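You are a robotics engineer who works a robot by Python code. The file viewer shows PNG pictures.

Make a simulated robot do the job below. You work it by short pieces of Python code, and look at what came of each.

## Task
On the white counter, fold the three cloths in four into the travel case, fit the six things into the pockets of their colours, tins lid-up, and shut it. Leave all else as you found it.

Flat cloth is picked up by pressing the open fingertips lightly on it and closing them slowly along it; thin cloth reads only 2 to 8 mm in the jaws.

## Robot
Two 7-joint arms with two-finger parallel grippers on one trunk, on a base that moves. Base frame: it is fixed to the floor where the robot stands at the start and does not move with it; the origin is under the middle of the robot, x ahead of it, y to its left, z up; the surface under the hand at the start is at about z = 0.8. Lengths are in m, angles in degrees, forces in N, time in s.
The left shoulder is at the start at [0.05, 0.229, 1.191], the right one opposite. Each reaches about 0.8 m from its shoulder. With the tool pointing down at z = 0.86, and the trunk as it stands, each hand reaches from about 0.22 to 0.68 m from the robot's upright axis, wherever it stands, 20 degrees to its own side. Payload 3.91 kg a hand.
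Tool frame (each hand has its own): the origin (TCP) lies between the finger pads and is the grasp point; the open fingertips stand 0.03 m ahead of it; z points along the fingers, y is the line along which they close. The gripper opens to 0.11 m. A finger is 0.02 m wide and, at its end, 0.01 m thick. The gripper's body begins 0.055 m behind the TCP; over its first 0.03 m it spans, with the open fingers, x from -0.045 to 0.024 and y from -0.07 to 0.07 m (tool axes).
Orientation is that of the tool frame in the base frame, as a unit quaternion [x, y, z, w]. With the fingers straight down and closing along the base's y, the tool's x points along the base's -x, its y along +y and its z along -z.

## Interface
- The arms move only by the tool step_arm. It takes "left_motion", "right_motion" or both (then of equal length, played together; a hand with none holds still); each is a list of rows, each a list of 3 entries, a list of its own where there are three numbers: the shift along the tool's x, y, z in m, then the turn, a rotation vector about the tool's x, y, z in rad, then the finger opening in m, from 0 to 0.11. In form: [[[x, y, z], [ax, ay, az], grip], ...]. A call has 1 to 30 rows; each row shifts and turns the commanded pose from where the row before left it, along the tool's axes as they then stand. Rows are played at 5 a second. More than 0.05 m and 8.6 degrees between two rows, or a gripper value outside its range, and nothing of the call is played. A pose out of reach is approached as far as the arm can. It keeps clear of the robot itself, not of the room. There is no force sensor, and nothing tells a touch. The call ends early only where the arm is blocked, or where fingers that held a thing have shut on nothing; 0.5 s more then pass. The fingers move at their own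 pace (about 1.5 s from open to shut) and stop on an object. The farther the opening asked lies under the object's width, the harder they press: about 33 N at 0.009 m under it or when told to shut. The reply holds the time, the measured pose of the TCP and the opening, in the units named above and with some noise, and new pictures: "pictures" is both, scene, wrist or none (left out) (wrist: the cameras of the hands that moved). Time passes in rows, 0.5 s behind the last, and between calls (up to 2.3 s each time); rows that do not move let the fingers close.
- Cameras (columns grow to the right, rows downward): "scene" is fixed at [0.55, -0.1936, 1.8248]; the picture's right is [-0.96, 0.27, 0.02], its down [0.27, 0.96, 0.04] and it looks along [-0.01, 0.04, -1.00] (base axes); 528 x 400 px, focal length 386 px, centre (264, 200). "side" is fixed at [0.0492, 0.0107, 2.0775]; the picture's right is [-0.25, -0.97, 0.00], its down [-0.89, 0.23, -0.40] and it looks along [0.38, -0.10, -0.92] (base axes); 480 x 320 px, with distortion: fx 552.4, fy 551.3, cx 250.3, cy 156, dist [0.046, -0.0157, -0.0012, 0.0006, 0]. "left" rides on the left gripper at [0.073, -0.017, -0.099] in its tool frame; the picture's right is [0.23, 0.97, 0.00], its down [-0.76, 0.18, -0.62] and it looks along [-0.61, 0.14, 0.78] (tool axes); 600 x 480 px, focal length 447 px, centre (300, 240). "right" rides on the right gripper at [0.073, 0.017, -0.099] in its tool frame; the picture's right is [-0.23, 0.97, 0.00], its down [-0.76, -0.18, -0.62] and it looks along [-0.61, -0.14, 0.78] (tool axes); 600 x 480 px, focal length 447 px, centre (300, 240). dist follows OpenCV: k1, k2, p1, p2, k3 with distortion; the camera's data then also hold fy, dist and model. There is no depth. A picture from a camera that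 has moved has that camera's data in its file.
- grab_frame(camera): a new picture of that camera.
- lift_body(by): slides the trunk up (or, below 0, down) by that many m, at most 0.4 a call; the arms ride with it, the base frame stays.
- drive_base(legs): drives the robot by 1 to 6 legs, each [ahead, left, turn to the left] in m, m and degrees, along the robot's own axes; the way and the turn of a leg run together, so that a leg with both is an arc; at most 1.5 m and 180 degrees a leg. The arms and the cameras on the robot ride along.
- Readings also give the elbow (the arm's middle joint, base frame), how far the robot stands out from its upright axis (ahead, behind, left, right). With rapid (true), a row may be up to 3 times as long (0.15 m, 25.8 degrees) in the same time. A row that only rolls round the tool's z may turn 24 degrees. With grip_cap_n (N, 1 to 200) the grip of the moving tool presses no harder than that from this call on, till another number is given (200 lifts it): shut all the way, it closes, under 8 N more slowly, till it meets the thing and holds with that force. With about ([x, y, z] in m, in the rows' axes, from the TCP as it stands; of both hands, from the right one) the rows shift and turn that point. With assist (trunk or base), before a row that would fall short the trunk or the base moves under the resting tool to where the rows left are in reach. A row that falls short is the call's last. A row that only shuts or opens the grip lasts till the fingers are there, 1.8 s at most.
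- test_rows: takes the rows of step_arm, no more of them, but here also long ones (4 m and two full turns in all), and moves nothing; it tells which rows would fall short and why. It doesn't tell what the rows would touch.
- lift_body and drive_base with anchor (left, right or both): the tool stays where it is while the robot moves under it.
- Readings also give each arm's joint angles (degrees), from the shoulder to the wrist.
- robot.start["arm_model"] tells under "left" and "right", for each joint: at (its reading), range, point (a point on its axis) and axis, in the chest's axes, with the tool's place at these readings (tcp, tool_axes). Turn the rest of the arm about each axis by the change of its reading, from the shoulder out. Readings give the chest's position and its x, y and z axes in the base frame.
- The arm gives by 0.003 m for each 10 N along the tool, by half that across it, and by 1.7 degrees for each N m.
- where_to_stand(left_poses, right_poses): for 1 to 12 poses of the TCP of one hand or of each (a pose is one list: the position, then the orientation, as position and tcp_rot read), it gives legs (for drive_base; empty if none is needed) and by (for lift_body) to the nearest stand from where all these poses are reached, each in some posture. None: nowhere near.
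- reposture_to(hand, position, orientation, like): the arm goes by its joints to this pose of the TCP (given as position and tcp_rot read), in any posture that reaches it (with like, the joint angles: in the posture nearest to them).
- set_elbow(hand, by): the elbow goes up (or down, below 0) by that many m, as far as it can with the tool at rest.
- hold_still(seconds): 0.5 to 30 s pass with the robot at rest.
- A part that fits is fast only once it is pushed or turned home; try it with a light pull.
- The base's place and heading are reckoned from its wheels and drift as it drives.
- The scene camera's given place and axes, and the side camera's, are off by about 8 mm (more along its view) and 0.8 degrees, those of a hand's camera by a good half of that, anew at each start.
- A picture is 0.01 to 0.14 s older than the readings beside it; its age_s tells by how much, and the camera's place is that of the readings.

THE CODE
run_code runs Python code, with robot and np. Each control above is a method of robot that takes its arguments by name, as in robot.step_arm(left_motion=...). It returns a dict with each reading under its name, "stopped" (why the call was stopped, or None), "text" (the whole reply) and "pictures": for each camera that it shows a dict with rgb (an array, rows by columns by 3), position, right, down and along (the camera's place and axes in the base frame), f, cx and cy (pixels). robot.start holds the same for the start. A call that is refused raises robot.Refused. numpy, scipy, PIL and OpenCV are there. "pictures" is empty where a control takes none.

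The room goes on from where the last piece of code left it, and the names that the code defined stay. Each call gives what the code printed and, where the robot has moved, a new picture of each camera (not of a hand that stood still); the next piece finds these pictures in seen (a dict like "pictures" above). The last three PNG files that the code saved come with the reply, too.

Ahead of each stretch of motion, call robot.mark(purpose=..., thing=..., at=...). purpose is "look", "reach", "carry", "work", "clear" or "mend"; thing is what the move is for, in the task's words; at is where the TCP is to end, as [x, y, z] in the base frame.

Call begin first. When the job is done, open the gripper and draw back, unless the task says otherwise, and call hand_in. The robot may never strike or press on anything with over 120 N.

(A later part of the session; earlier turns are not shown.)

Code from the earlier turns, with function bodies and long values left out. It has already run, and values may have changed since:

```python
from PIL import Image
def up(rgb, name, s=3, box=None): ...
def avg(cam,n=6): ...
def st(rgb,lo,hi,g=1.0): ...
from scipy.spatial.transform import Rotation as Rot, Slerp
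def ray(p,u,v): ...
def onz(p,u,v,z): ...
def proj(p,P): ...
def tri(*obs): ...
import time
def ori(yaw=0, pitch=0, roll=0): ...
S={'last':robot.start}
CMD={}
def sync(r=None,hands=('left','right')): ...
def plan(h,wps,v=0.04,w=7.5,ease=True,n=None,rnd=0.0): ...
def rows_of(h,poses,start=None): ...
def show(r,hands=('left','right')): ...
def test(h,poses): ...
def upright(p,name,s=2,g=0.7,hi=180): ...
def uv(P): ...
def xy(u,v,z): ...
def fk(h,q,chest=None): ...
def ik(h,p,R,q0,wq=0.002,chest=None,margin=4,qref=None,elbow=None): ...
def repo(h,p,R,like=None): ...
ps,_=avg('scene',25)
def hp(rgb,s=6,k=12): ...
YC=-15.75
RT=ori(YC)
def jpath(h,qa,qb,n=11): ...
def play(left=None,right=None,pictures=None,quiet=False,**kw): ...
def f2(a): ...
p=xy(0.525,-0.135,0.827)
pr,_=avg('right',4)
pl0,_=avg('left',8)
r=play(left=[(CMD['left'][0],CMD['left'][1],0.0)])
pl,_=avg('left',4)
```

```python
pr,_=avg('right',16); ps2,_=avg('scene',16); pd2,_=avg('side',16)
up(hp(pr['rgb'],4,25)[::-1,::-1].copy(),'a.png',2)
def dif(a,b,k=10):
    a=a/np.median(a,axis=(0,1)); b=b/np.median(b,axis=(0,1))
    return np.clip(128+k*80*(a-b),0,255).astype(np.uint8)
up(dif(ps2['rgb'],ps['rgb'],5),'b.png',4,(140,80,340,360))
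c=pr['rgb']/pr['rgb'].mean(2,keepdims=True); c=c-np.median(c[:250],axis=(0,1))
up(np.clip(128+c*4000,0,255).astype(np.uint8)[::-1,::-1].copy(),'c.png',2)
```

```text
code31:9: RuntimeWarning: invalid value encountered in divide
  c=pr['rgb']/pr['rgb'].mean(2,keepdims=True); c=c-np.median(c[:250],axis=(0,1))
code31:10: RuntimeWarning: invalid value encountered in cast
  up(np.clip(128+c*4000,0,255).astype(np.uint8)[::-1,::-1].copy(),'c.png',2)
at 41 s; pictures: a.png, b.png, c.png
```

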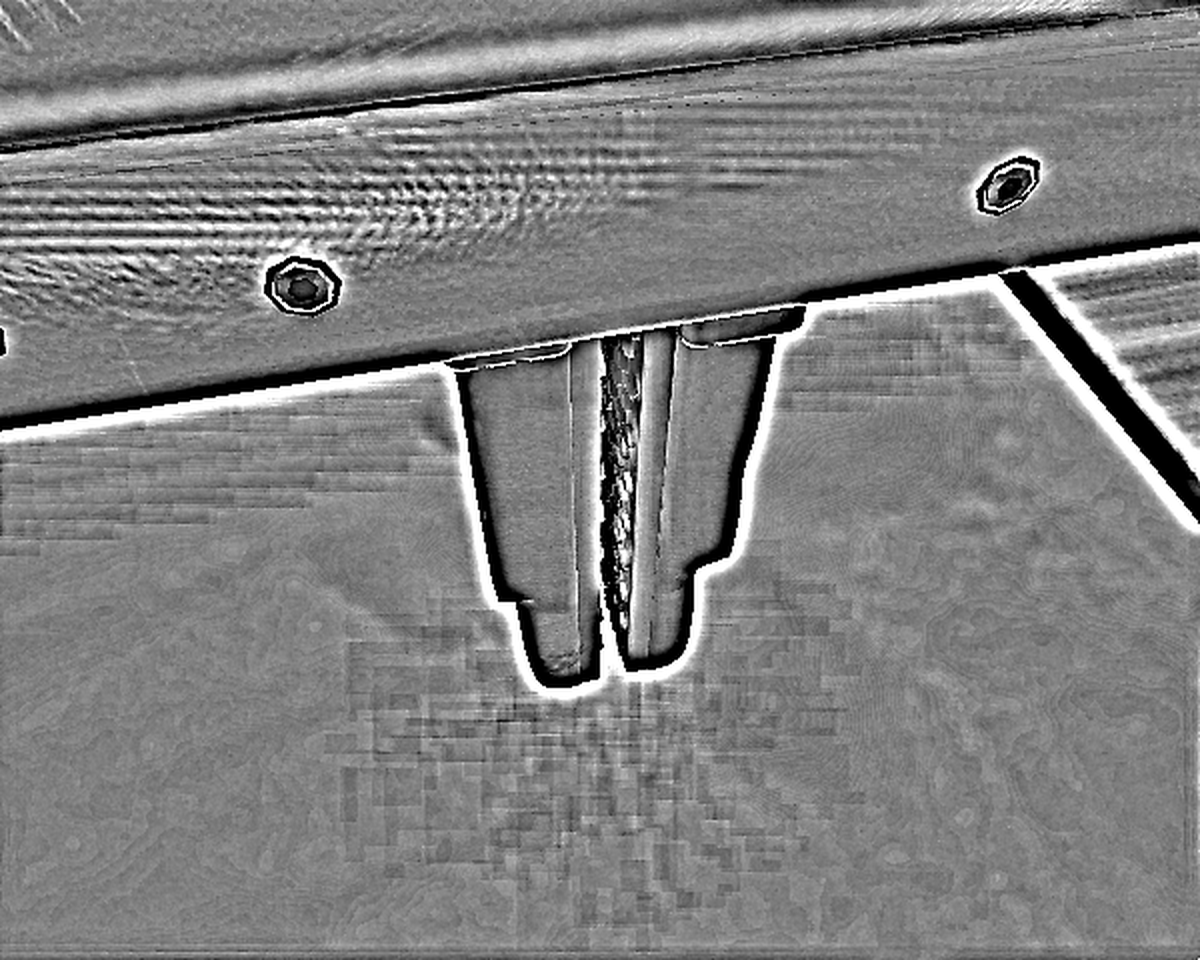

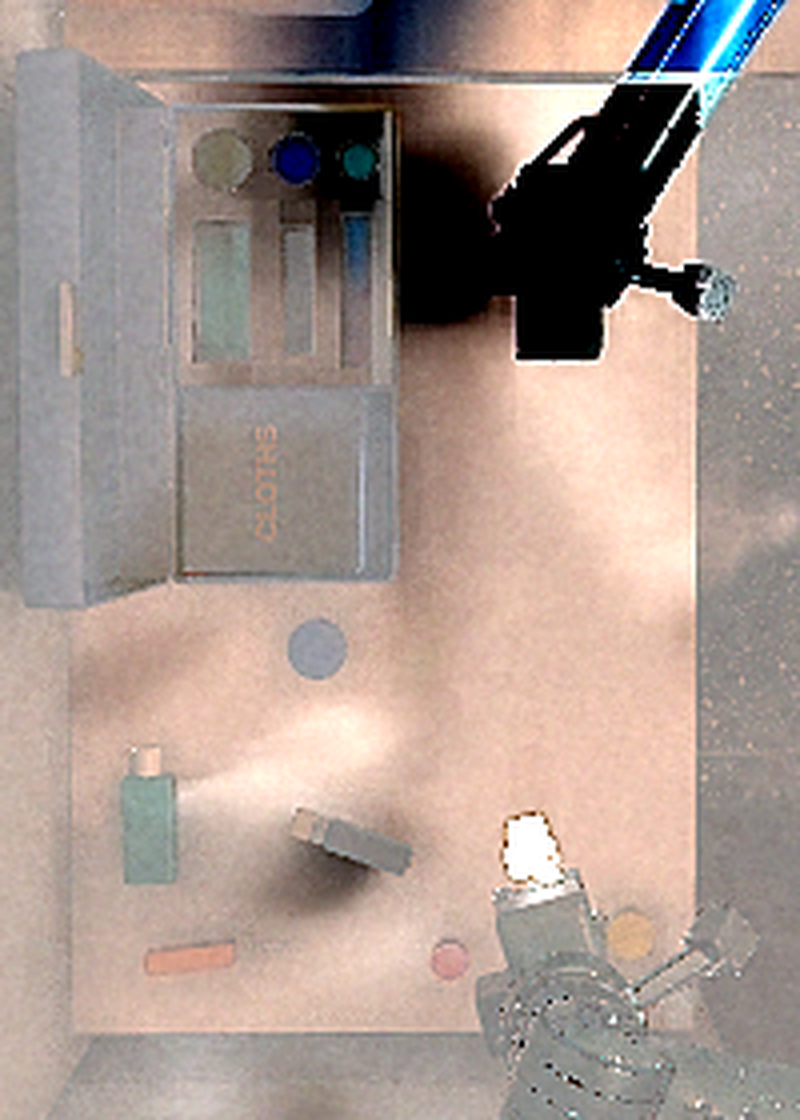

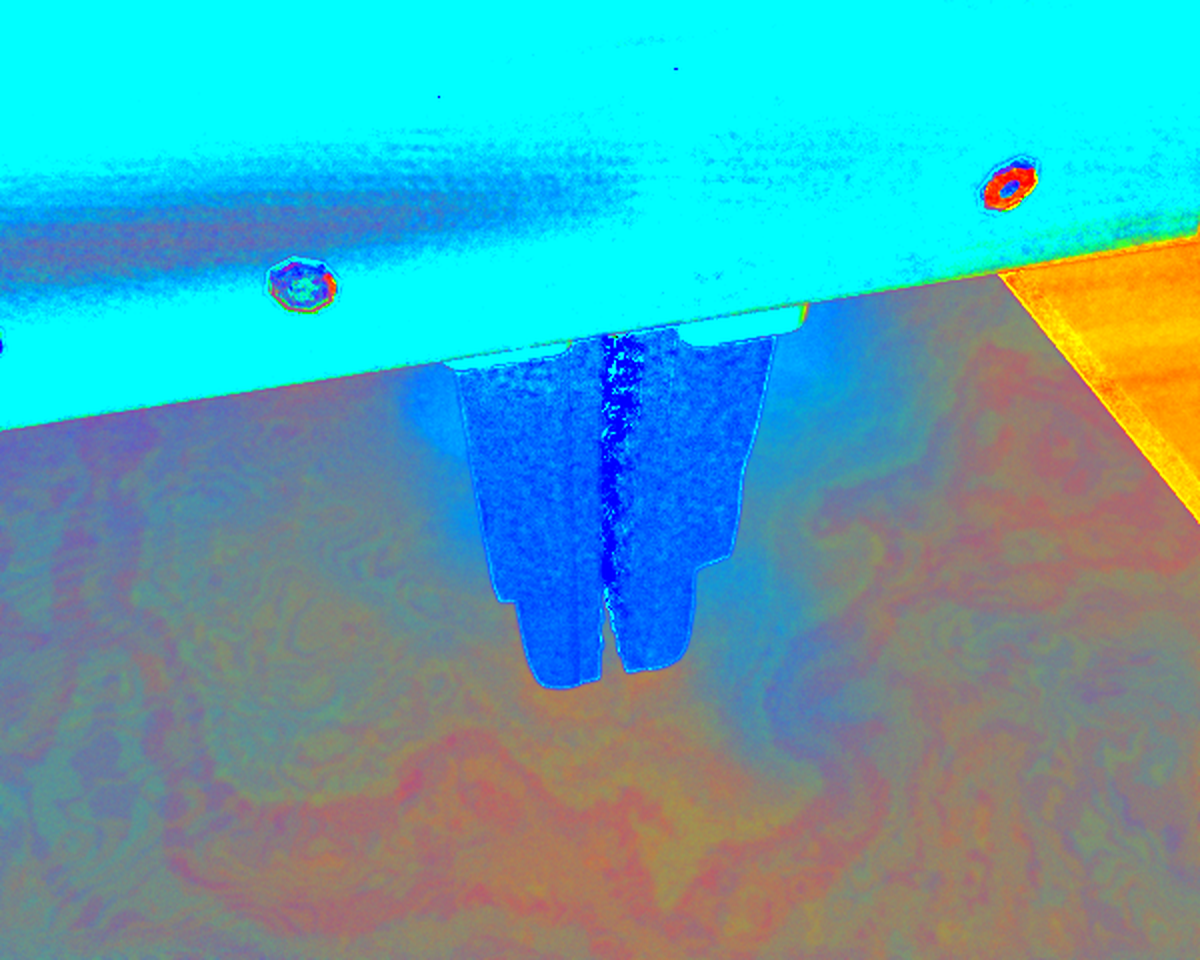

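```python
u0,v0=0.525,-0.135
robot.mark(purpose='mend',thing='the pinched cloth, spread flat again',at=xy(u0,v0,0.827).tolist())
seq=[(xy(u0,v0,z),RT,0.0) for z in (0.844,0.837,0.831,0.827)]
seq+=[(xy(u0,v0,0.827-0.0002*(i%2)),RT,g) for i,g in enumerate(np.linspace(0.013,0.086,13))]
seq+=[(xy(u0,v0,0.827),RT,0.086)]
r=play(right=seq)
robot.mark(purpose='clear',thing='the cloth',at=xy(u0,v0,0.875).tolist())
r=play(right=[(xy(u0,v0,z),RT,0.086) for z in (0.835,0.855,0.875)])
r=play(right=[(xy(u0,v0,0.875),RT,0.0)])
```

```text
right pos [0.4689, -0.2722, 0.829] err mm [0.3 0.2 2. ] deg [-0.1 -0.1 -0.1] grip 0.0862 elbow [0.236, -0.453, 1.08] q [58.1, 49.6, -76.3, 91.4, 69.3, -79.3, 56.9]
t 44.9 stopped None chest [-0.0003, 0.0003, 1.19] base [-0.0039, 0.0003, -0.2]
right pos [0.4686, -0.2727, 0.8749] err mm [-0.  -0.3 -0.1] deg [-0.1 -0.1 -0.1] grip 0.0865 elbow [0.2349, -0.46, 1.0957] q [61.5, 51.6, -73.8, 95.8, 72.1, -85.0, 58.0]
t 46.0 stopped None chest [-0.0, 0.0001, 1.1899] base [-0.0039, 0.0003, -0.2]
right pos [0.4685, -0.2727, 0.8754] err mm [-0.1 -0.3  0.4] deg [-0.1 -0.1 -0.1] grip 0.0 elbow [0.2349, -0.46, 1.0957] q [61.5, 51.7, -73.8, 95.8, 72.1, -85.1, 58.0]
t 47.3 stopped None chest [-0.0, 0.0001, 1.19] base [-0.0039, 0.0003, -0.2]
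at 47 s; pictures: scene, right, side
```

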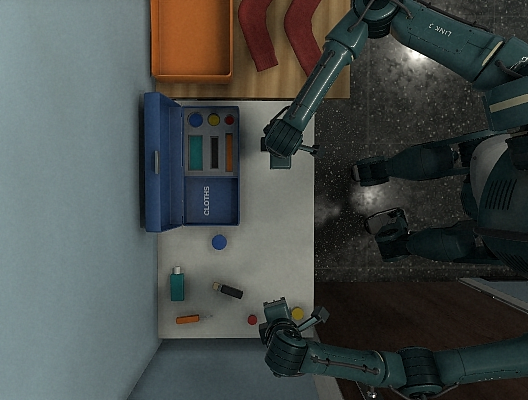

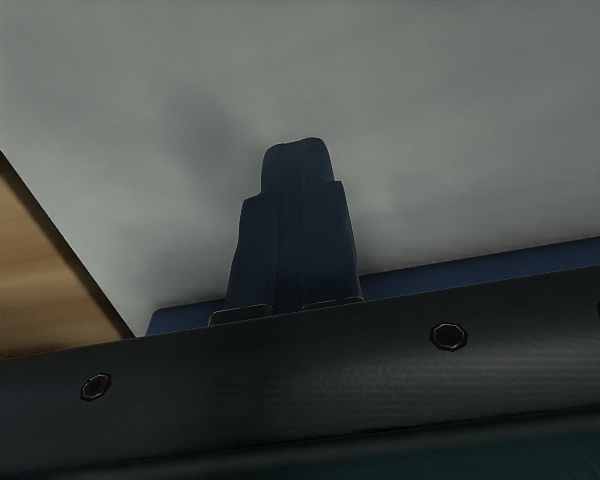

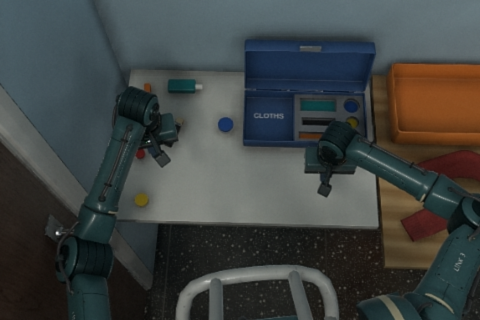

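```python
g=robot.grab_frame(camera='scene'); print(g.keys())
TAPS=[]
def tap(u,v,zc=0.825,zh=0.838,R=None,g=0.0,h='right',tag=''):
    R=CMD[h][1] if R is None else R
    p0=CMD[h][0]; seq=[]
    if p0[2]<zh-1e-4: seq.append((np.array([p0[0],p0[1],zh]),CMD[h][1],CMD[h][2])); p0=seq[-1][0]
    p1=xy(u,v,zh); R_=CMD[h][1]
    n=max(1,int(np.ceil(np.linalg.norm(p1-p0)/0.04)),int(np.ceil(np.degrees(Rot.from_matrix(R_.T@R).magnitude())/8)))
    sl=Slerp([0,1],Rot.from_matrix([R_,R]))
    for i in range(1,n+1): seq.append((p0+(p1-p0)*i/n,sl(i/n).as_matrix(),g))
    seq+=[(xy(u,v,zh-0.35*(zh-zc)),R,g),(xy(u,v,zc),R,g)]
    r=play(**{h:seq},quiet=True)
    P=uv(r[h+'_position']); TAPS.append((P[0],P[1],P[2],zc,tag))
    print('tap u %.4f v %.4f  z %.1f  (press %.1f) chest %.1f'%(P[0],P[1],P[2]*1000,(P[2]-zc)*1000,r['chest position'][2]*1000))
    return P[2]
robot.mark(purpose='look',thing='the cloths, found by touch',at=xy(0.525,-0.135,0.829).tolist())
t0=time.time()
for u in (0.525,0.475,0.425): tap(u,-0.135)
print(time.time()-t0,S['last']['time_s'])
```

```text
dict_keys(['stopped', 'text', 'taken', 'pictures'])
tap u 0.5251 v -0.1350  z 828.9  (press 3.9) chest 1190.3
tap u 0.4746 v -0.1349  z 829.0  (press 4.0) chest 1190.4
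tap u 0.4254 v -0.1354  z 828.6  (press 3.6) chest 1190.3
3.8751747608184814 50.9
at 51 s; pictures: scene, right, side
```

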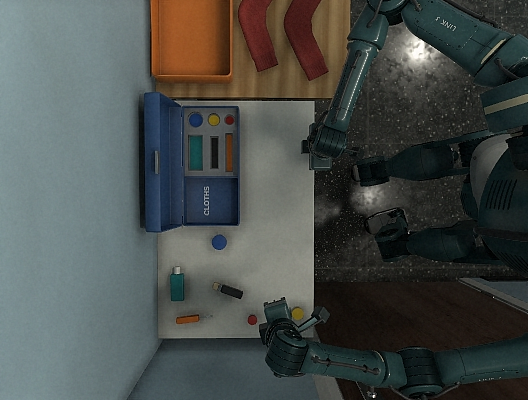

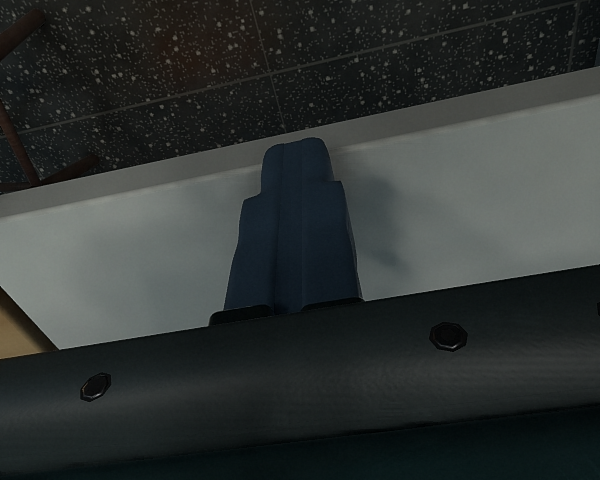

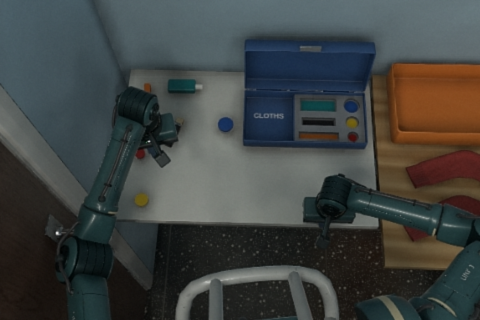

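```python
robot.mark(purpose='reach',thing='the counter where the cloths should lie',at=xy(u0,v0,0.827).tolist())
seq=[(xy(0.425,v0,0.84),RT,0.02),(xy(0.46,v0,0.843),RT,0.04),(xy(0.50,v0,0.843),RT,0.06),(xy(u0,v0,0.84),RT,0.06),(xy(u0,v0,0.835),RT,0.06),(xy(u0,v0,0.830),RT,0.06),(xy(u0,v0,0.827),RT,0.06)]
r=play(right=seq)
r=play(right=[(xy(u0,v0,0.827),RT,0.0)])
pr,_=avg('right',2); upright(pr,'a.png',g=0.8,hi=180)
```

```text
right pos [0.4694, -0.2722, 0.829] err mm [0.8 0.2 2. ] deg [-0.1 -0.1 -0. ] grip 0.0598 elbow [0.235, -0.4521, 1.079] q [57.6, 49.4, -75.7, 91.2, 69.0, -79.7, 56.8]
t 52.6 stopped None chest [-0.0006, 0.0003, 1.1908] base [-0.0039, 0.0003, -0.2]
right pos [0.4692, -0.2721, 0.829] err mm [0.6 0.3 2. ] deg [-0.4 -0.1 -0.2] grip 0.0024 elbow [0.235, -0.4521, 1.079] q [57.5, 49.5, -75.5, 91.4, 69.0, -79.5, 56.6]
t 57.8 stopped None chest [-0.0001, 0.0002, 1.1908] base [-0.0039, 0.0003, -0.2]
at 58 s; pictures: scene, right, side, a.png
```

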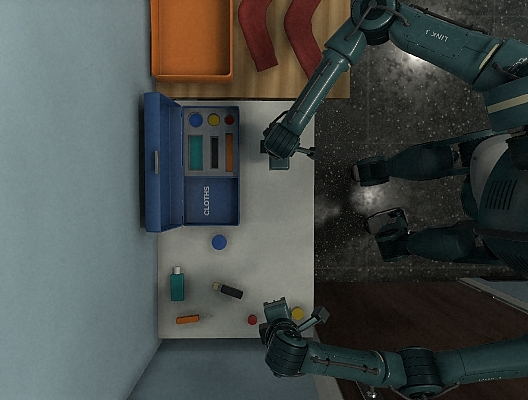

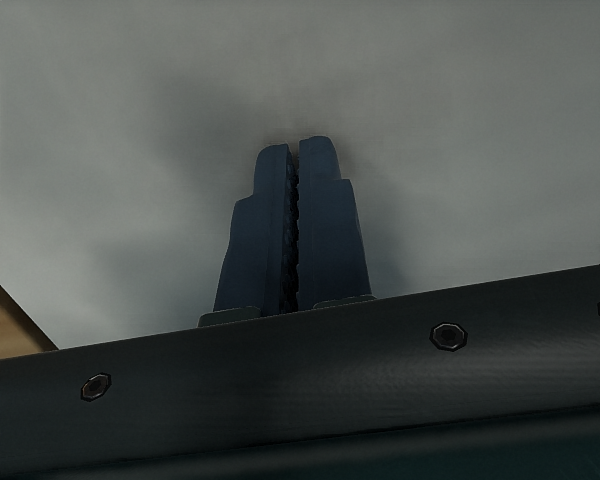

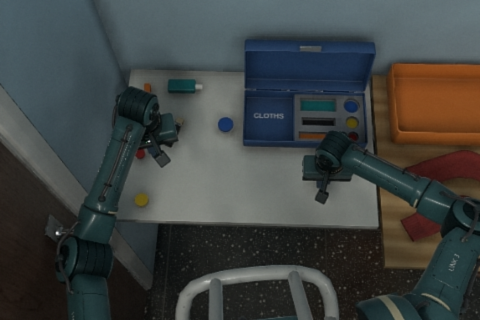

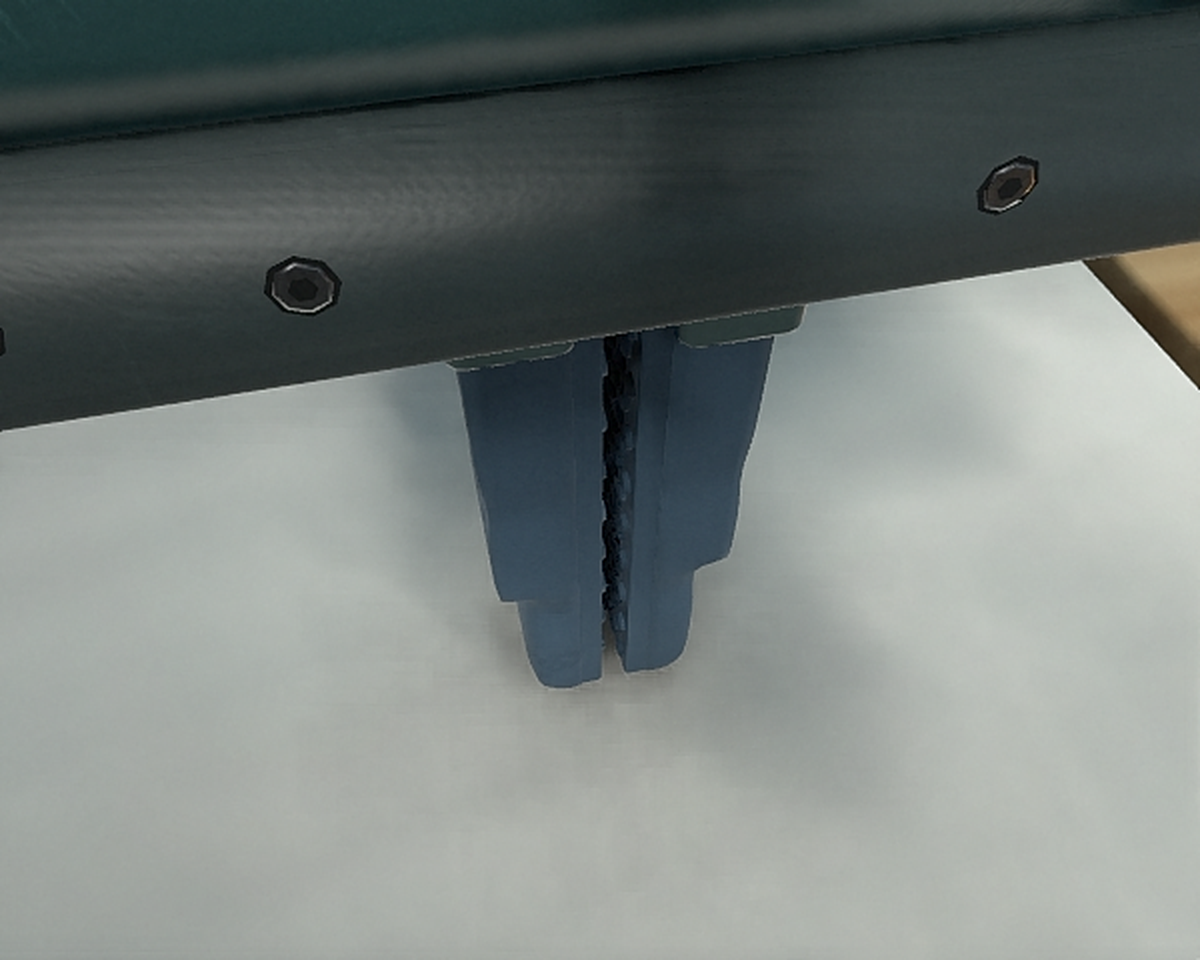

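```python
robot.mark(purpose='mend',thing='the pinched cloth, spread flat again',at=xy(u0,v0,0.827).tolist())
seq=[(xy(u0,v0,0.827-0.0002*(i%2==0)),RT,g) for i,g in enumerate(np.linspace(0.013,0.062,9))]+[(xy(u0,v0,0.827),RT,0.062)]
r=play(right=seq)
robot.mark(purpose='look',thing='what a pinch on bare counter reads',at=xy(0.424,v0,0.827).tolist())
seq=[(xy(u0,v0,0.835),RT,0.062),(xy(u0,v0,0.845),RT,0.062),(xy(0.49,v0,0.848),RT,0.06),(xy(0.45,v0,0.846),RT,0.06),(xy(0.424,v0,0.84),RT,0.06),(xy(0.424,v0,0.835),RT,0.06),(xy(0.424,v0,0.830),RT,0.06),(xy(0.424,v0,0.8266),RT,0.06)]
r=play(right=seq)
t0=time.time()
r=play(right=[(xy(0.424,v0,0.8266),RT,0.0)])
print(time.time()-t0)
```

```text
right pos [0.4692, -0.2722, 0.829] err mm [0.6 0.2 2. ] deg [-0.2 -0.1 -0.1] grip 0.0616 elbow [0.235, -0.4521, 1.079] q [57.4, 49.5, -75.4, 91.4, 68.9, -79.7, 56.7]
t 66.6 stopped None chest [-0.0001, 0.0002, 1.1908] base [-0.0039, 0.0003, -0.2]
right pos [0.3712, -0.2453, 0.8284] err mm [-0.2 -0.3  1.8] deg [-0.1  0.1 -0. ] grip 0.0616 elbow [0.1959, -0.481, 1.083] q [52.2, 57.8, -78.4, 114.1, 63.5, -79.2, 72.4]
t 68.7 stopped None chest [-0.0002, 0.0001, 1.191] base [-0.0039, 0.0003, -0.2]
right pos [0.3715, -0.2447, 0.8285] err mm [0.1 0.3 1.9] deg [-0.1 -0.1 -0. ] grip 0.0 elbow [0.1959, -0.481, 1.083] q [52.2, 57.8, -78.4, 114.2, 63.3, -79.2, 72.5]
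t 69.8 stopped None chest [-0.0003, 0.0002, 1.1909] base [-0.0039, 0.0003, -0.2]
0.5351660251617432
at 70 s; pictures: scene, right, side
```

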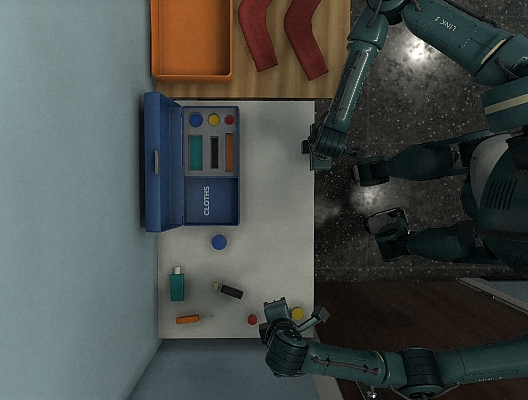

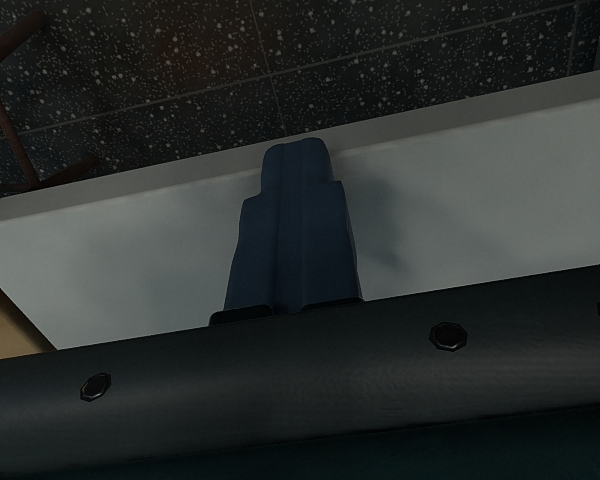

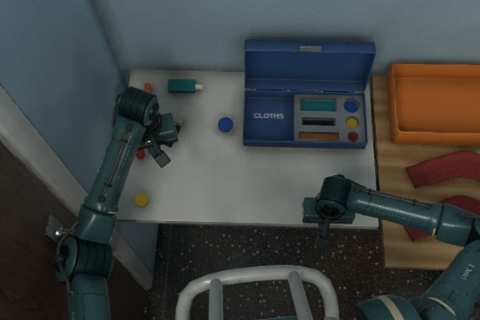

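```python
robot.mark(purpose='look',thing='the cloths, found by touch',at=xy(0.605,-0.135,0.829).tolist())
t0=time.time()
for u in (0.430,0.440,0.450,0.460,0.475,0.50,0.55,0.58,0.595,0.605): tap(u,-0.135,zc=0.827,zh=0.836)
print(time.time()-t0,S['last']['time_s'])
```

```text
tap u 0.4302 v -0.1353  z 828.4  (press 1.4) chest 1191.0
tap u 0.4403 v -0.1350  z 829.1  (press 2.1) chest 1191.0
tap u 0.4503 v -0.1351  z 829.3  (press 2.3) chest 1191.0
tap u 0.4600 v -0.1349  z 829.2  (press 2.2) chest 1190.9
tap u 0.4753 v -0.1350  z 829.2  (press 2.2) chest 1190.9
tap u 0.5006 v -0.1349  z 829.0  (press 2.0) chest 1190.9
tap u 0.5506 v -0.1349  z 829.0  (press 2.0) chest 1191.3
tap u 0.5803 v -0.1348  z 828.8  (press 1.8) chest 1191.3
tap u 0.5951 v -0.1349  z 828.7  (press 1.7) chest 1191.3
tap u 0.6047 v -0.1351  z 827.8  (press 0.8) chest 1191.3
12.23966097831726 81.0
at 81 s; pictures: scene, right, side
```

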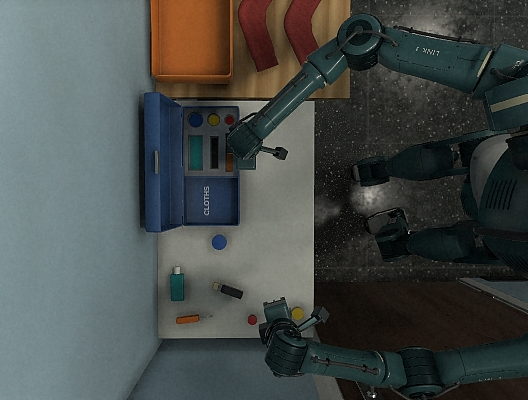

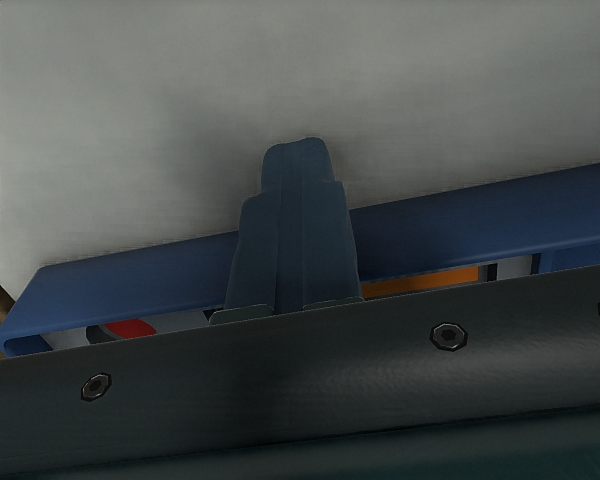

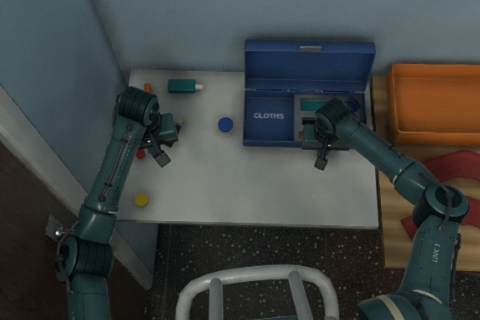

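```python
print(S['last']['time_s'], len(TAPS), uv(CMD['right'][0]), CMD['right'][2], CMD['left'][2])
def chest_at(u,v,hd,z=1.19):
    return (xy(u,v,z)+np.array([0.004,0,0]), Rot.from_euler('z',YC+hd,degrees=True).as_matrix())
ch=chest_at(0.12,-0.10,8)
ql=[50,25,-50,90,55,-100,-40]; qr=[55,45,-70,100,65,-85,-30]
for h,q0,yaw,P in (('left',ql,-90,[(0.43,-0.11,0.828),(0.61,-0.11,0.828),(0.43,0.06,0.828),(0.61,0.06,0.828),(0.55,-0.11,0.90),(0.55,0.06,0.90)]),
               ('right',qr,90,[(0.43,-0.23,0.828),(0.61,-0.23,0.828),(0.43,-0.06,0.828),(0.61,-0.06,0.828),(0.55,-0.23,0.9),(0.52,0.12,0.828)]),
               ('right',qr,0,[(0.51,-0.17,0.828),(0.695,0.04,0.89),(0.695,-0.02,0.835)])):
    for p in P:
        q,e,a,pts=ik(h,xy(*p),ori(YC+yaw),q0,chest=ch); print(h,p,q.round(0),round(e,4),round(a,1),'elbow',uv(pts[3]))
for nm,a,z in (('chest front',(1410,500),1.1),('pelvis front',(1385,570),0.78),('knee',(1165,500),0.42),('toe',(1055,515),0.03),('hip outer',(1400,400),0.7),('wood corner',(1051,295),0.79)):
    print(nm,uv(onz(ps,a[0]/3,a[1]/3,z)))
```

```text
81.0 13 [ 0.605 -0.135  0.827] 0.0 0.0
left (0.43, -0.11, 0.828) [  37.    4.  -73.  102.   39. -107.  -17.] 0.0 0.0 elbow [0.3325 0.1653 0.9469]
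left (0.61, -0.11, 0.828) [ 54.  -9. -65.  57.  44. -92. -42.] 0.0 0.0 elbow [0.4    0.1052 1.0203]
left (0.43, 0.06, 0.828) [  33.   34.  -62.  119.   46. -102.  -29.] 0.0 0.0 elbow [0.272  0.3112 0.9701]
left (0.61, 0.06, 0.828) [ 50.  16. -59.  76.  49. -95. -51.] 0.0 0.0 elbow [0.3687 0.2389 1.0054]
left (0.55, -0.11, 0.9) [  54.   -3.  -64.   82.   48. -107.  -29.] 0.0 0.0 elbow [0.3976 0.1379 1.0142]
left (0.55, 0.06, 0.9) [  50.   23.  -56.   99.   55. -108.  -39.] 0.0 0.0 elbow [0.3538 0.2734 1.0104]
right (0.43, -0.23, 0.828) [ 42.  51. -77. 129.  52. -89.  -7.] 0.0 0.0 elbow [ 0.3797 -0.5258  1.0377]
right (0.61, -0.23, 0.828) [ 55.  40. -72.  93.  63. -85. -32.] 0.0 0.0 elbow [ 0.4364 -0.4733  1.0515]
right (0.43, -0.06, 0.828) [ 47.  17. -81. 110.  50. -98.   4.] 0.0 0.0 elbow [ 0.4377 -0.3591  0.9879]
right (0.61, -0.06, 0.828) [ 60.  12. -76.  74.  60. -88. -23.] 0.0 0.0 elbow [ 0.4763 -0.3286  1.0385]
right (0.55, -0.23, 0.9) [ 57.  47. -69. 113.  68. -94. -21.] 0.0 0.0 elbow [ 0.4265 -0.5038  1.0746]
right (0.52, 0.12, 0.828) [ 59. -19. -80.  52.  55. -87. -13.] 0.0 0.0 elbow [ 0.4355 -0.1673  1.0467]
right (0.51, -0.17, 0.828) [  35.   31.  -57.  111.   46. -102.   69.] 0.0 0.0 elbow [ 0.3883 -0.4409  0.9707]
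right (0.695, 0.04, 0.89) [ 78. -19. -86.  18.  79. -80.  45.] 0.0043 1.1 elbow [ 0.4661 -0.1611  1.13  ]
right (0.695, -0.02, 0.835) [ 66.  -8. -68.  33.  56. -83.  46.] 0.0001 0.0 elbow [ 0.476  -0.2205  1.0737]
chest front [ 0.1796 -0.0732  1.1   ]
pelvis front [ 0.0237 -0.0256  0.78  ]
knee [ 0.1031 -0.1068  0.42  ]
toe [ 0.1416 -0.1028  0.03  ]
hip outer [-0.0306 -0.1903  0.7   ]
wood corner [ 0.3333 -0.27    0.79  ]
at 81 s; pictures: none, as the robot has not moved
```

```python
RR=ori(YC+90); RLf=ori(YC-90)
robot.mark(purpose='reach',thing='first cloth',at=xy(0.52,-0.22,0.88).tolist())
pl1=plan('right',[(xy(0.595,-0.135,0.865),ori(YC+2)),(xy(0.52,-0.22,0.88),RR)],rnd=1,w=8)
test('right',pl1)
r=play(right=pl1)
def leg_to(u,v,hd):
    x,y,h=S['last']['robot x, y, heading']; d=xy(u,v,0)[:2]-np.array([x,y]); th=YC+hd-h
    a=np.radians(h+th/2); k=1/np.sinc(np.radians(th)/2/np.pi)
    return [float(k*(d[0]*np.cos(a)+d[1]*np.sin(a))),float(k*(-d[0]*np.sin(a)+d[1]*np.cos(a))),float(th)]
lg=leg_to(0.15,-0.10,10); print(lg)
r=robot.drive_base(legs=[lg],anchor='right'); S['last']=r; print(r['text']); sync(r)
x,y,h=r['robot x, y, heading']; print(uv([x,y,0]),h-YC,uv(r['left_position']),uv(r['right_position']),uv(r['left_elbow']),uv(r['right_elbow']))
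```

```text
every row is in reach
right pos [0.44, -0.3532, 0.88] err mm [-0.8 -0.3  0. ] deg [ 0.   0.  -0.2] grip 0.0 elbow [0.186, -0.501, 1.13] q [63.9, 64.9, -78.8, 98.8, 77.2, -79.4, -40.5]
t 84.2 stopped None chest [-0.0001, -0.0001, 1.1918] base [-0.0039, 0.0003, -0.2]
[0.128134994190808, -0.13084137337285234, -5.55]
time_s: 88.3
left_position: [0.7073, -0.0995, 0.9952]
left_tcp_rot: [0.047, 0.999, -0.003, 0.001]
left_gripper_width: 0.0
left_joint angles: [67.3, 6.4, -43.2, 61.5, 46.0, -112.1, 36.2]
left_elbow: [0.4858, 0.079, 1.0843]
right_position: [0.4413, -0.3532, 0.8798]
right_tcp_rot: [-0.605, 0.796, 0.0, 0.002]
right_gripper_width: 0.0
right_joint angles: [61.5, 52.8, -83.4, 125.5, 66.5, -86.5, -7.5]
right_elbow: [0.306, -0.621, 1.0949]
trunk travel left (down, up): [-0.41, 0.093]
robot x, y, heading: [0.1224, -0.1397, -5.3]
stands out: [0.63, 0.3, 0.32, 0.53]
chest position: [0.1223, -0.1375, 1.1903]
chest axes: [[0.9953, -0.0963, -0.0003], [0.0963, 0.9953, 0.0001], [0.0003, -0.0002, 1.0]]
[ 0.1557 -0.1012  0.    ] 10.45 [0.7078 0.0962 0.9952] [ 0.5206 -0.2202  0.8798] [0.4461 0.2079 1.0843] [ 0.4631 -0.5146  1.0949]
at 88 s; pictures: scene, right, left, side
```

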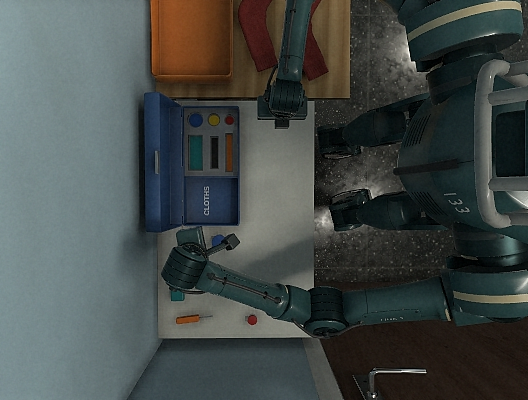

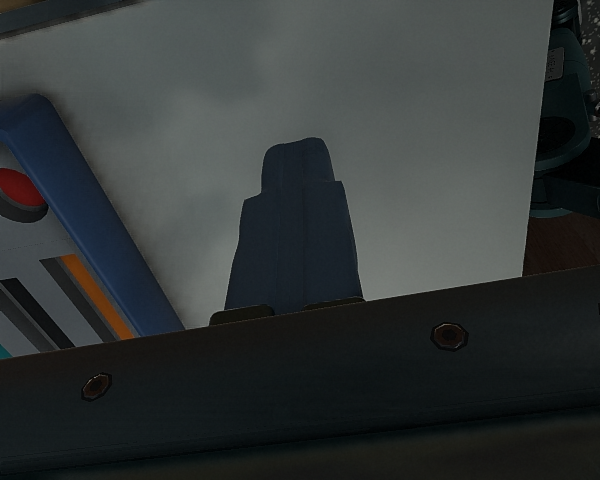

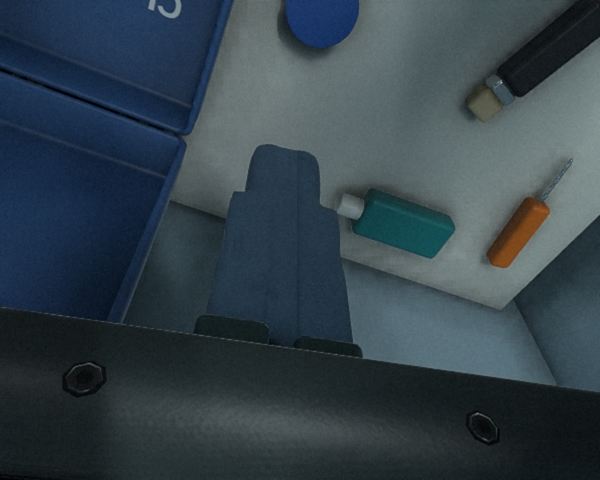

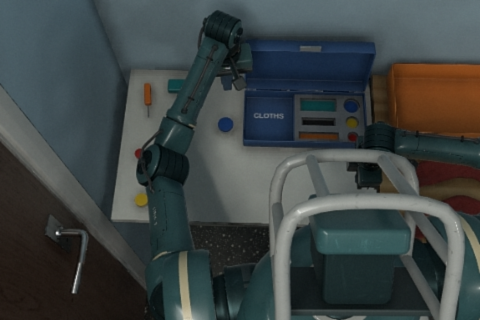

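```python
RA,_=avg('right',6); LA,_=avg('left',6); SA,_=avg('scene',10)
ZT=0.798
print('front edge',[uv(onz(RA,*a,ZT)) for a in [(552,5),(523,274)]])
print('case bottom',[uv(onz(RA,*a,ZT)) for a in [(54,105),(185,327)]])
print('right edge',[uv(onz(RA,*a,ZT)) for a in [(5,39),(130,5)]])
print('left cam: back edge',[uv(onz(LA,*a,ZT)) for a in [(172,201),(500,308)]],'left edge',[uv(onz(LA,*a,ZT)) for a in [(503,307),(598,213)]])
print('blue tin',uv(onz(LA,322,11,0.82)), 'before',uv(onz(ps,658/3,726/3,0.82)))
pl1=plan('left',[(xy(0.62,0.06,0.97),ori(YC-20)),(xy(0.52,-0.06,0.88),RLf)],rnd=2)
test('left',pl1)
for dv in (0.14,0.13,0.12,0.11,0.10):
    print(dv); test('left',plan('left',[(xy(0.62,0.06,0.97),ori(YC-20)),(xy(0.52,-0.06,0.88),RLf),(xy(0.52,-0.22+dv,0.88),RLf)]))
```

```text
front edge [array([ 0.423 , -0.2384,  0.798 ]), array([ 0.4228, -0.1011,  0.798 ])]
case bottom [array([ 0.6209, -0.2456,  0.798 ]), array([ 0.6215, -0.1013,  0.798 ])]
right edge [array([ 0.6245, -0.2731,  0.798 ]), array([ 0.5728, -0.2731,  0.798 ])]
left cam: back edge [array([0.8593, 0.0514, 0.798 ]), array([0.8548, 0.3696, 0.798 ])] left edge [array([0.8525, 0.3713, 0.798 ]), array([0.7334, 0.369 , 0.798 ])]
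blue tin [0.6843 0.0998 0.82  ] before [0.6805 0.1095 0.82  ]
every row is in reach
0.14
every row is in reach
0.13
every row is in reach
0.12
every row is in reach
0.11
every row is in reach
0.1
every row is in reach
at 88 s; pictures: scene, side
```

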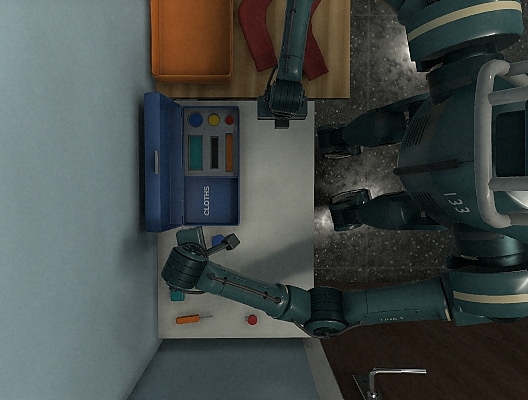

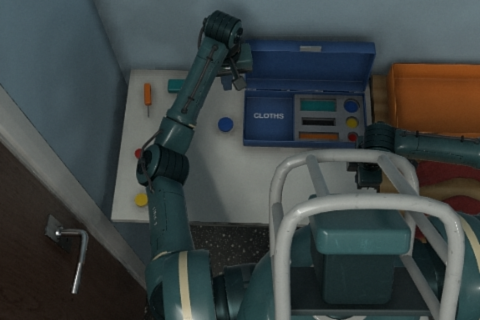

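```python
from PIL import ImageDraw
for dv in (0.09,0.08,0.06):
    print(dv); test('left',plan('left',[(xy(0.62,0.06,0.97),ori(YC-20)),(xy(0.52,-0.06,0.88),RLf),(xy(0.52,-0.22+dv,0.88),RLf)]))
def overlay(p,pts,box,s,name,g=0.6,hi=160,cols=None):
    im=Image.fromarray(st(p['rgb'],0,hi,g)).crop(box); im=im.resize((int(im.width*s),int(im.height*s)),Image.LANCZOS); d=ImageDraw.Draw(im)
    if len(pts):
        for i,q in enumerate(proj(p,np.array(pts))):
            x,y=(q[0]-box[0])*s,(q[1]-box[1])*s; c='red' if cols is None else cols[i]; d.ellipse([x-2,y-2,x+2,y+2],fill=c)
    im.save(name)
P,R,_=CMD['right']
pts=[P+R@np.array([x,y,z]) for x in (-0.045,0.024) for y in (-0.07,0,0.07) for z in (-0.055,)]+[P+R@np.array([x,0,-0.1]) for x in (-0.05,-0.06)]+[P+R@np.array([0,0,-0.19])]
overlay(SA,pts,(245,70,320,140),12,'a.png',cols=['red']*6+['yellow']*2+['cyan'])
```

```text
0.09
every row is in reach
0.08
every row is in reach
0.06
left hand would fall short: row 18 (row 18: the arm would meet the other arm; short by 0.012 m and 0.0 degrees; the last pose is in reach with the trunk moved by -0.2 m; with assist the robot looks for a place from which the rows are in reach)
at 88 s; pictures: scene, side, a.png
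```

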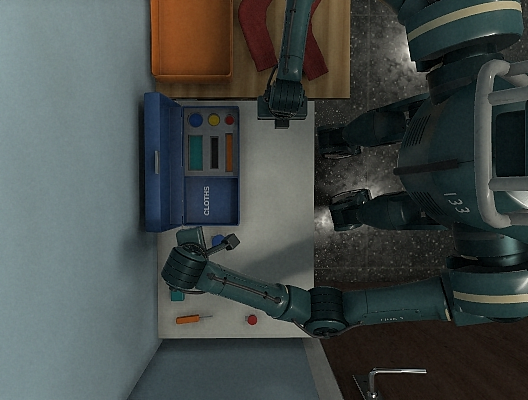

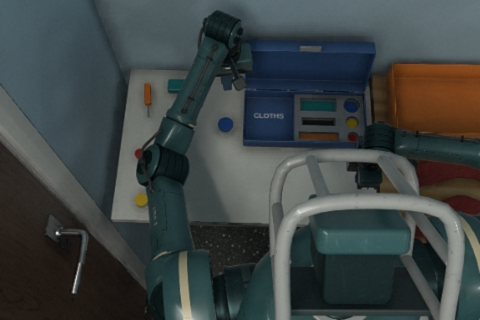

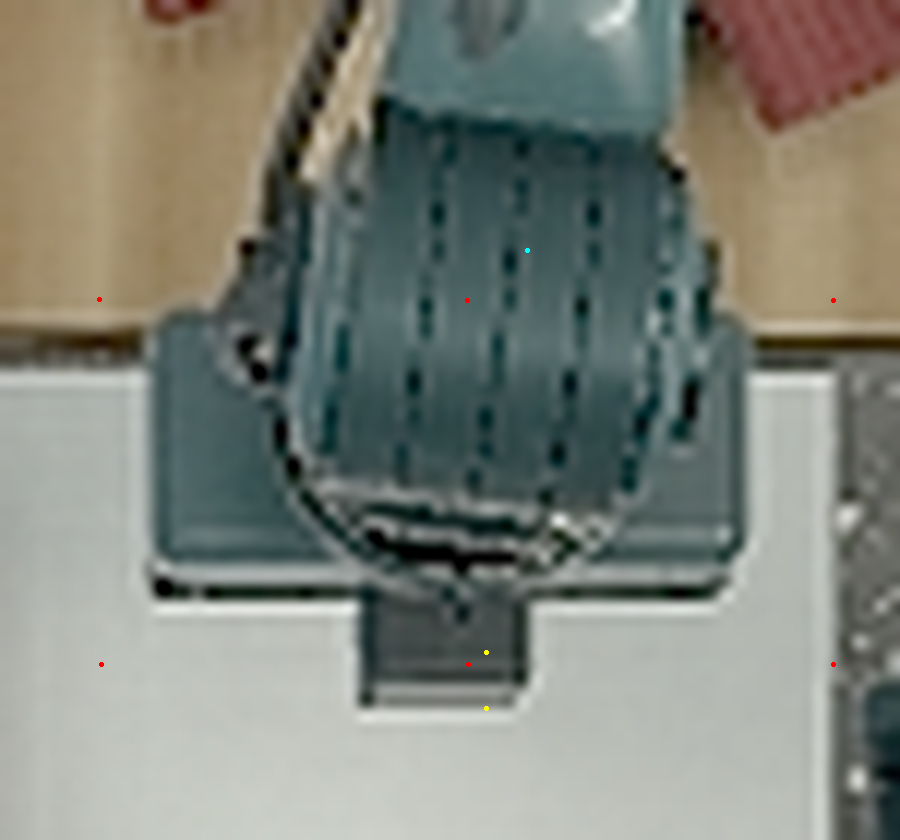

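```python
RH={'right':RR,'left':RLf}; ZC={'right':0.8265,'left':0.829}
T2=[]
def tap2(right=None,left=None,up_=0.010,tag='',R=None,quiet=False,zc=None):
    tg={h:t for h,t in (('right',right),('left',left)) if t is not None}
    Rh={h:(R if R is not None else RH[h]) for h in tg}
    zc_={h:(ZC[h] if zc is None else zc) for h in tg}
    n=1
    for h,t in tg.items():
        p0=CMD[h][0]; n=max(n,int(np.ceil(np.linalg.norm(xy(*t,max(p0[2],zc_[h]+up_))-xy(*t,zc_[h]+up_))/0.025)),int(np.ceil(np.linalg.norm((xy(*t,0)-p0)[:2])/0.04)),int(np.ceil(np.degrees(Rot.from_matrix(CMD[h][1].T@Rh[h]).magnitude())/8)))
    low=any(CMD[h][0][2]<zc_[h]+up_-1e-4 for h in tg)
    seqs={}
    for h,t in tg.items():
        p0,R_,g=CMD[h]; p0=p0.copy(); zh=zc_[h]+up_; seq=[]
        if low: p0[2]=max(p0[2],zh); seq.append((p0.copy(),R_,g))
        p1=xy(*t,zh); sl=Slerp([0,1],Rot.from_matrix([R_,Rh[h]]))
        for i in range(1,n+1): seq.append((p0+(p1-p0)*i/n,sl(i/n).as_matrix(),0.0))
        seq+=[(xy(*t,zh-0.3*up_),Rh[h],0.0),(xy(*t,zc_[h]),Rh[h],0.0)]
        seqs[h]=seq
    r=play(**seqs,quiet=True); out={}
    for h in tg:
        P=uv(r[h+'_position']); T2.append(dict(h=h,u=P[0],v=P[1],z=P[2],zc=zc_[h],tag=tag)); out[h]=P
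    if not quiet: print(' | '.join('%s u %.4f v %.4f z %.1f (%.1f)'%(h[0].upper(),P[0],P[1],P[2]*1000,(P[2]-zc_[h])*1000) for h,P in out.items()))
    return out
robot.mark(purpose='reach',thing='first cloth',at=xy(0.52,-0.11,0.829).tolist())
pL_=plan('left',[(xy(0.60,0.03,0.96),ori(YC-25)),(xy(0.52,-0.10,0.88),RLf),(xy(0.52,-0.11,0.84),RLf)],rnd=1,v=0.035)
n=len(pL_)
pR_=[tuple(CMD['right'])]*(n-4)+plan('right',[(xy(0.52,-0.225,0.84),RR)],n=4)
r=play(left=pL_,right=pR_)
print(uv(r['left_elbow']))
for z in (0.833,0.830,0.827,0.824):
    r=play(left=[(xy(0.52,-0.11,z),RLf,0.0)],right=[(xy(0.52,-0.225,max(z,0.8265)),RR,0.0)],quiet=True)
    print(z,r['left_position'][2],r['right_position'][2])
    if r['left_position'][2]-z>0.0012 and z<0.828: break
    if r['left_position'][2]-z>0.0035: break
```

```text
left pos [0.4702, -0.247, 0.8394] err mm [-0.4  0.  -0.6] deg [ 0.1  0.2 -0.2] grip 0.0 elbow [0.468, 0.0522, 1.0481] q [62.7, 2.4, -90.4, 89.2, 62.8, -88.5, -12.8]
right pos [0.4387, -0.357, 0.8398] err mm [-0.7  0.7 -0.2] deg [ 0.1 -0.2 -0.1] grip 0.0 elbow [0.299, -0.6189, 1.081] q [57.1, 52.5, -86.0, 122.1, 61.1, -81.8, -8.9]
t 92.2 stopped None chest [0.1217, -0.1371, 1.1907] base [0.1223, -0.1395, -5.3]
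[0.4363 0.1773 1.0481]
0.833 0.8347 0.8335
0.83 0.8347 0.8305
at 93 s; pictures: scene, right, left, side
```

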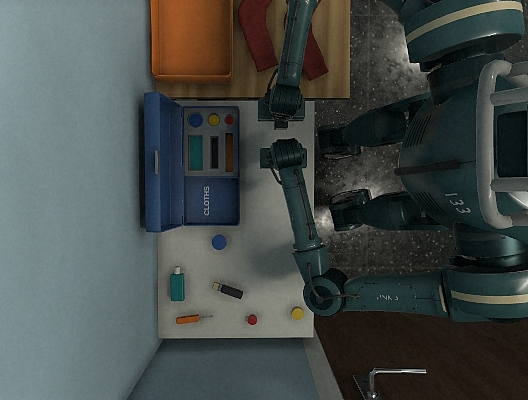

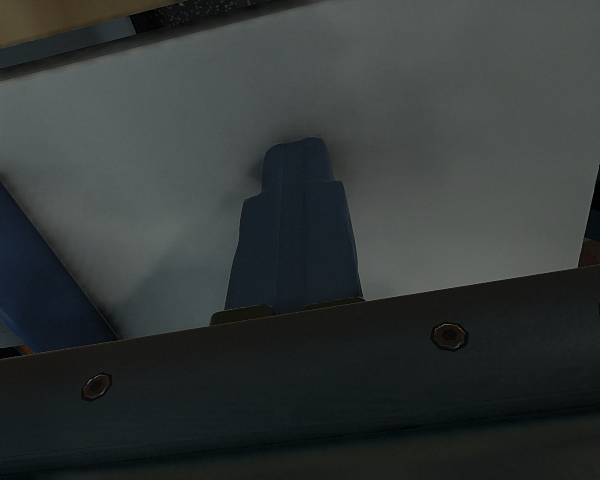

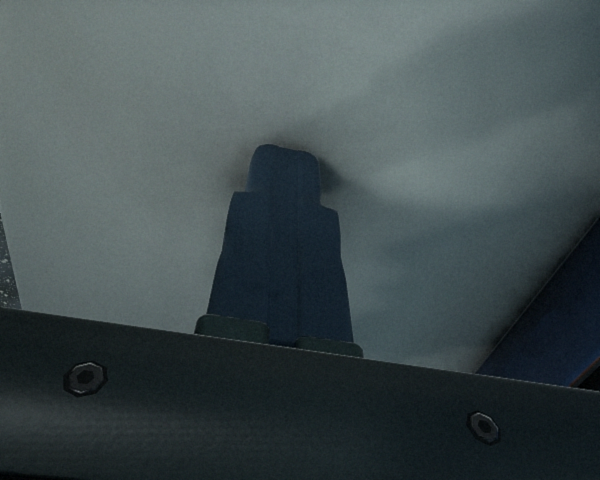

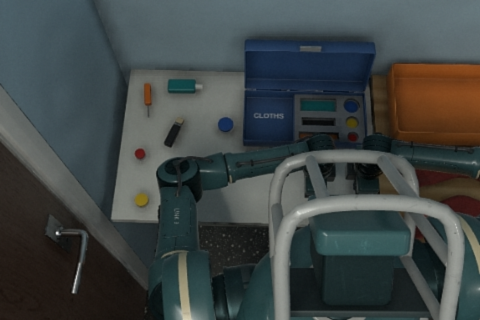

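```python
SB,_=avg('scene',16); DB,_=avg('side',16)
ZC['left']=0.8322
robot.mark(purpose='look',thing='first cloth, its edges by touch',at=xy(0.52,-0.225,0.829).tolist())
tap2((0.52,-0.225),(0.52,-0.10),tag='c1')
tap2((0.52,-0.262),(0.52,-0.088),tag='c1')
tap2((0.52,-0.250),(0.52,-0.076),tag='c1')
```

```text
R u 0.5198 v -0.2249 z 829.9 (3.4) | L u 0.5195 v -0.0998 z 834.8 (2.6)
R u 0.5190 v -0.2622 z 828.8 (2.3) | L u 0.5196 v -0.0874 z 834.8 (2.6)
R u 0.5193 v -0.2501 z 828.9 (2.4) | L u 0.5197 v -0.0760 z 834.7 (2.5)
at 97 s; pictures: scene, right, left, side
```

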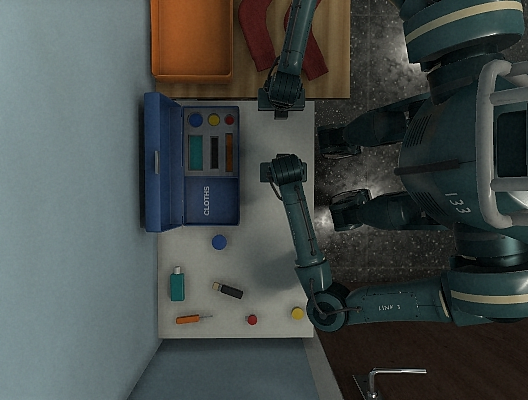

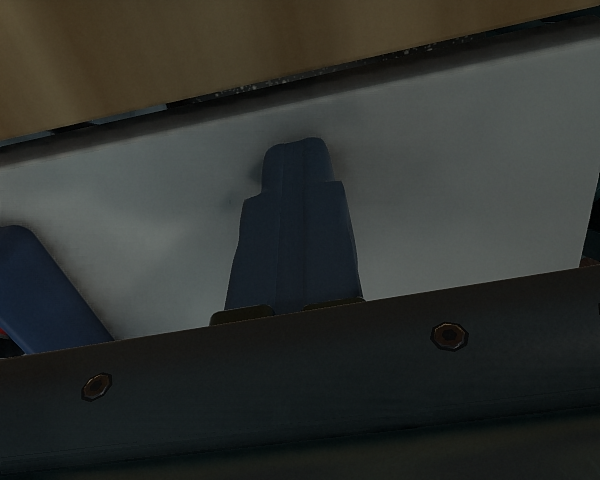

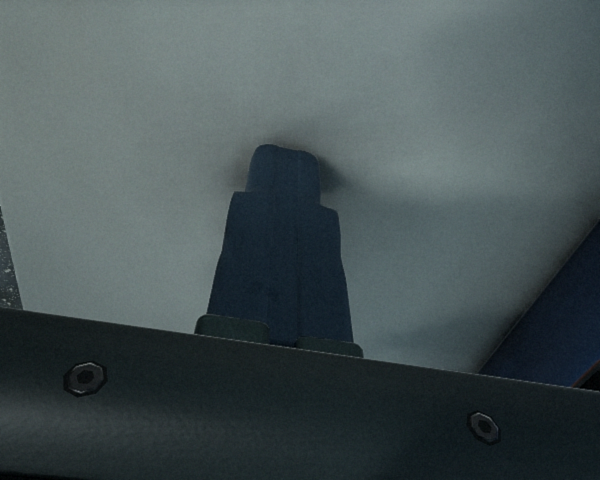

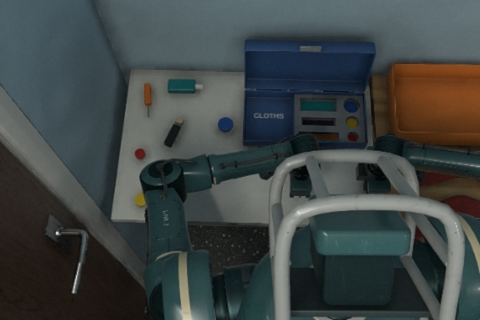

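```python
o=tap2((0.52,-0.2375),(0.52,-0.066),tag='c1')
vr=-0.2437 if o['right'][2]>0.8294 else -0.2312
o=tap2((0.52,vr),(0.52,-0.056),tag='c1')
```

```text
R u 0.5196 v -0.2373 z 829.6 (3.1) | L u 0.5197 v -0.0657 z 834.6 (2.4)
R u 0.5195 v -0.2433 z 829.6 (3.1) | L u 0.5199 v -0.0562 z 834.7 (2.5)
at 99 s; pictures: scene, right, left, side
```

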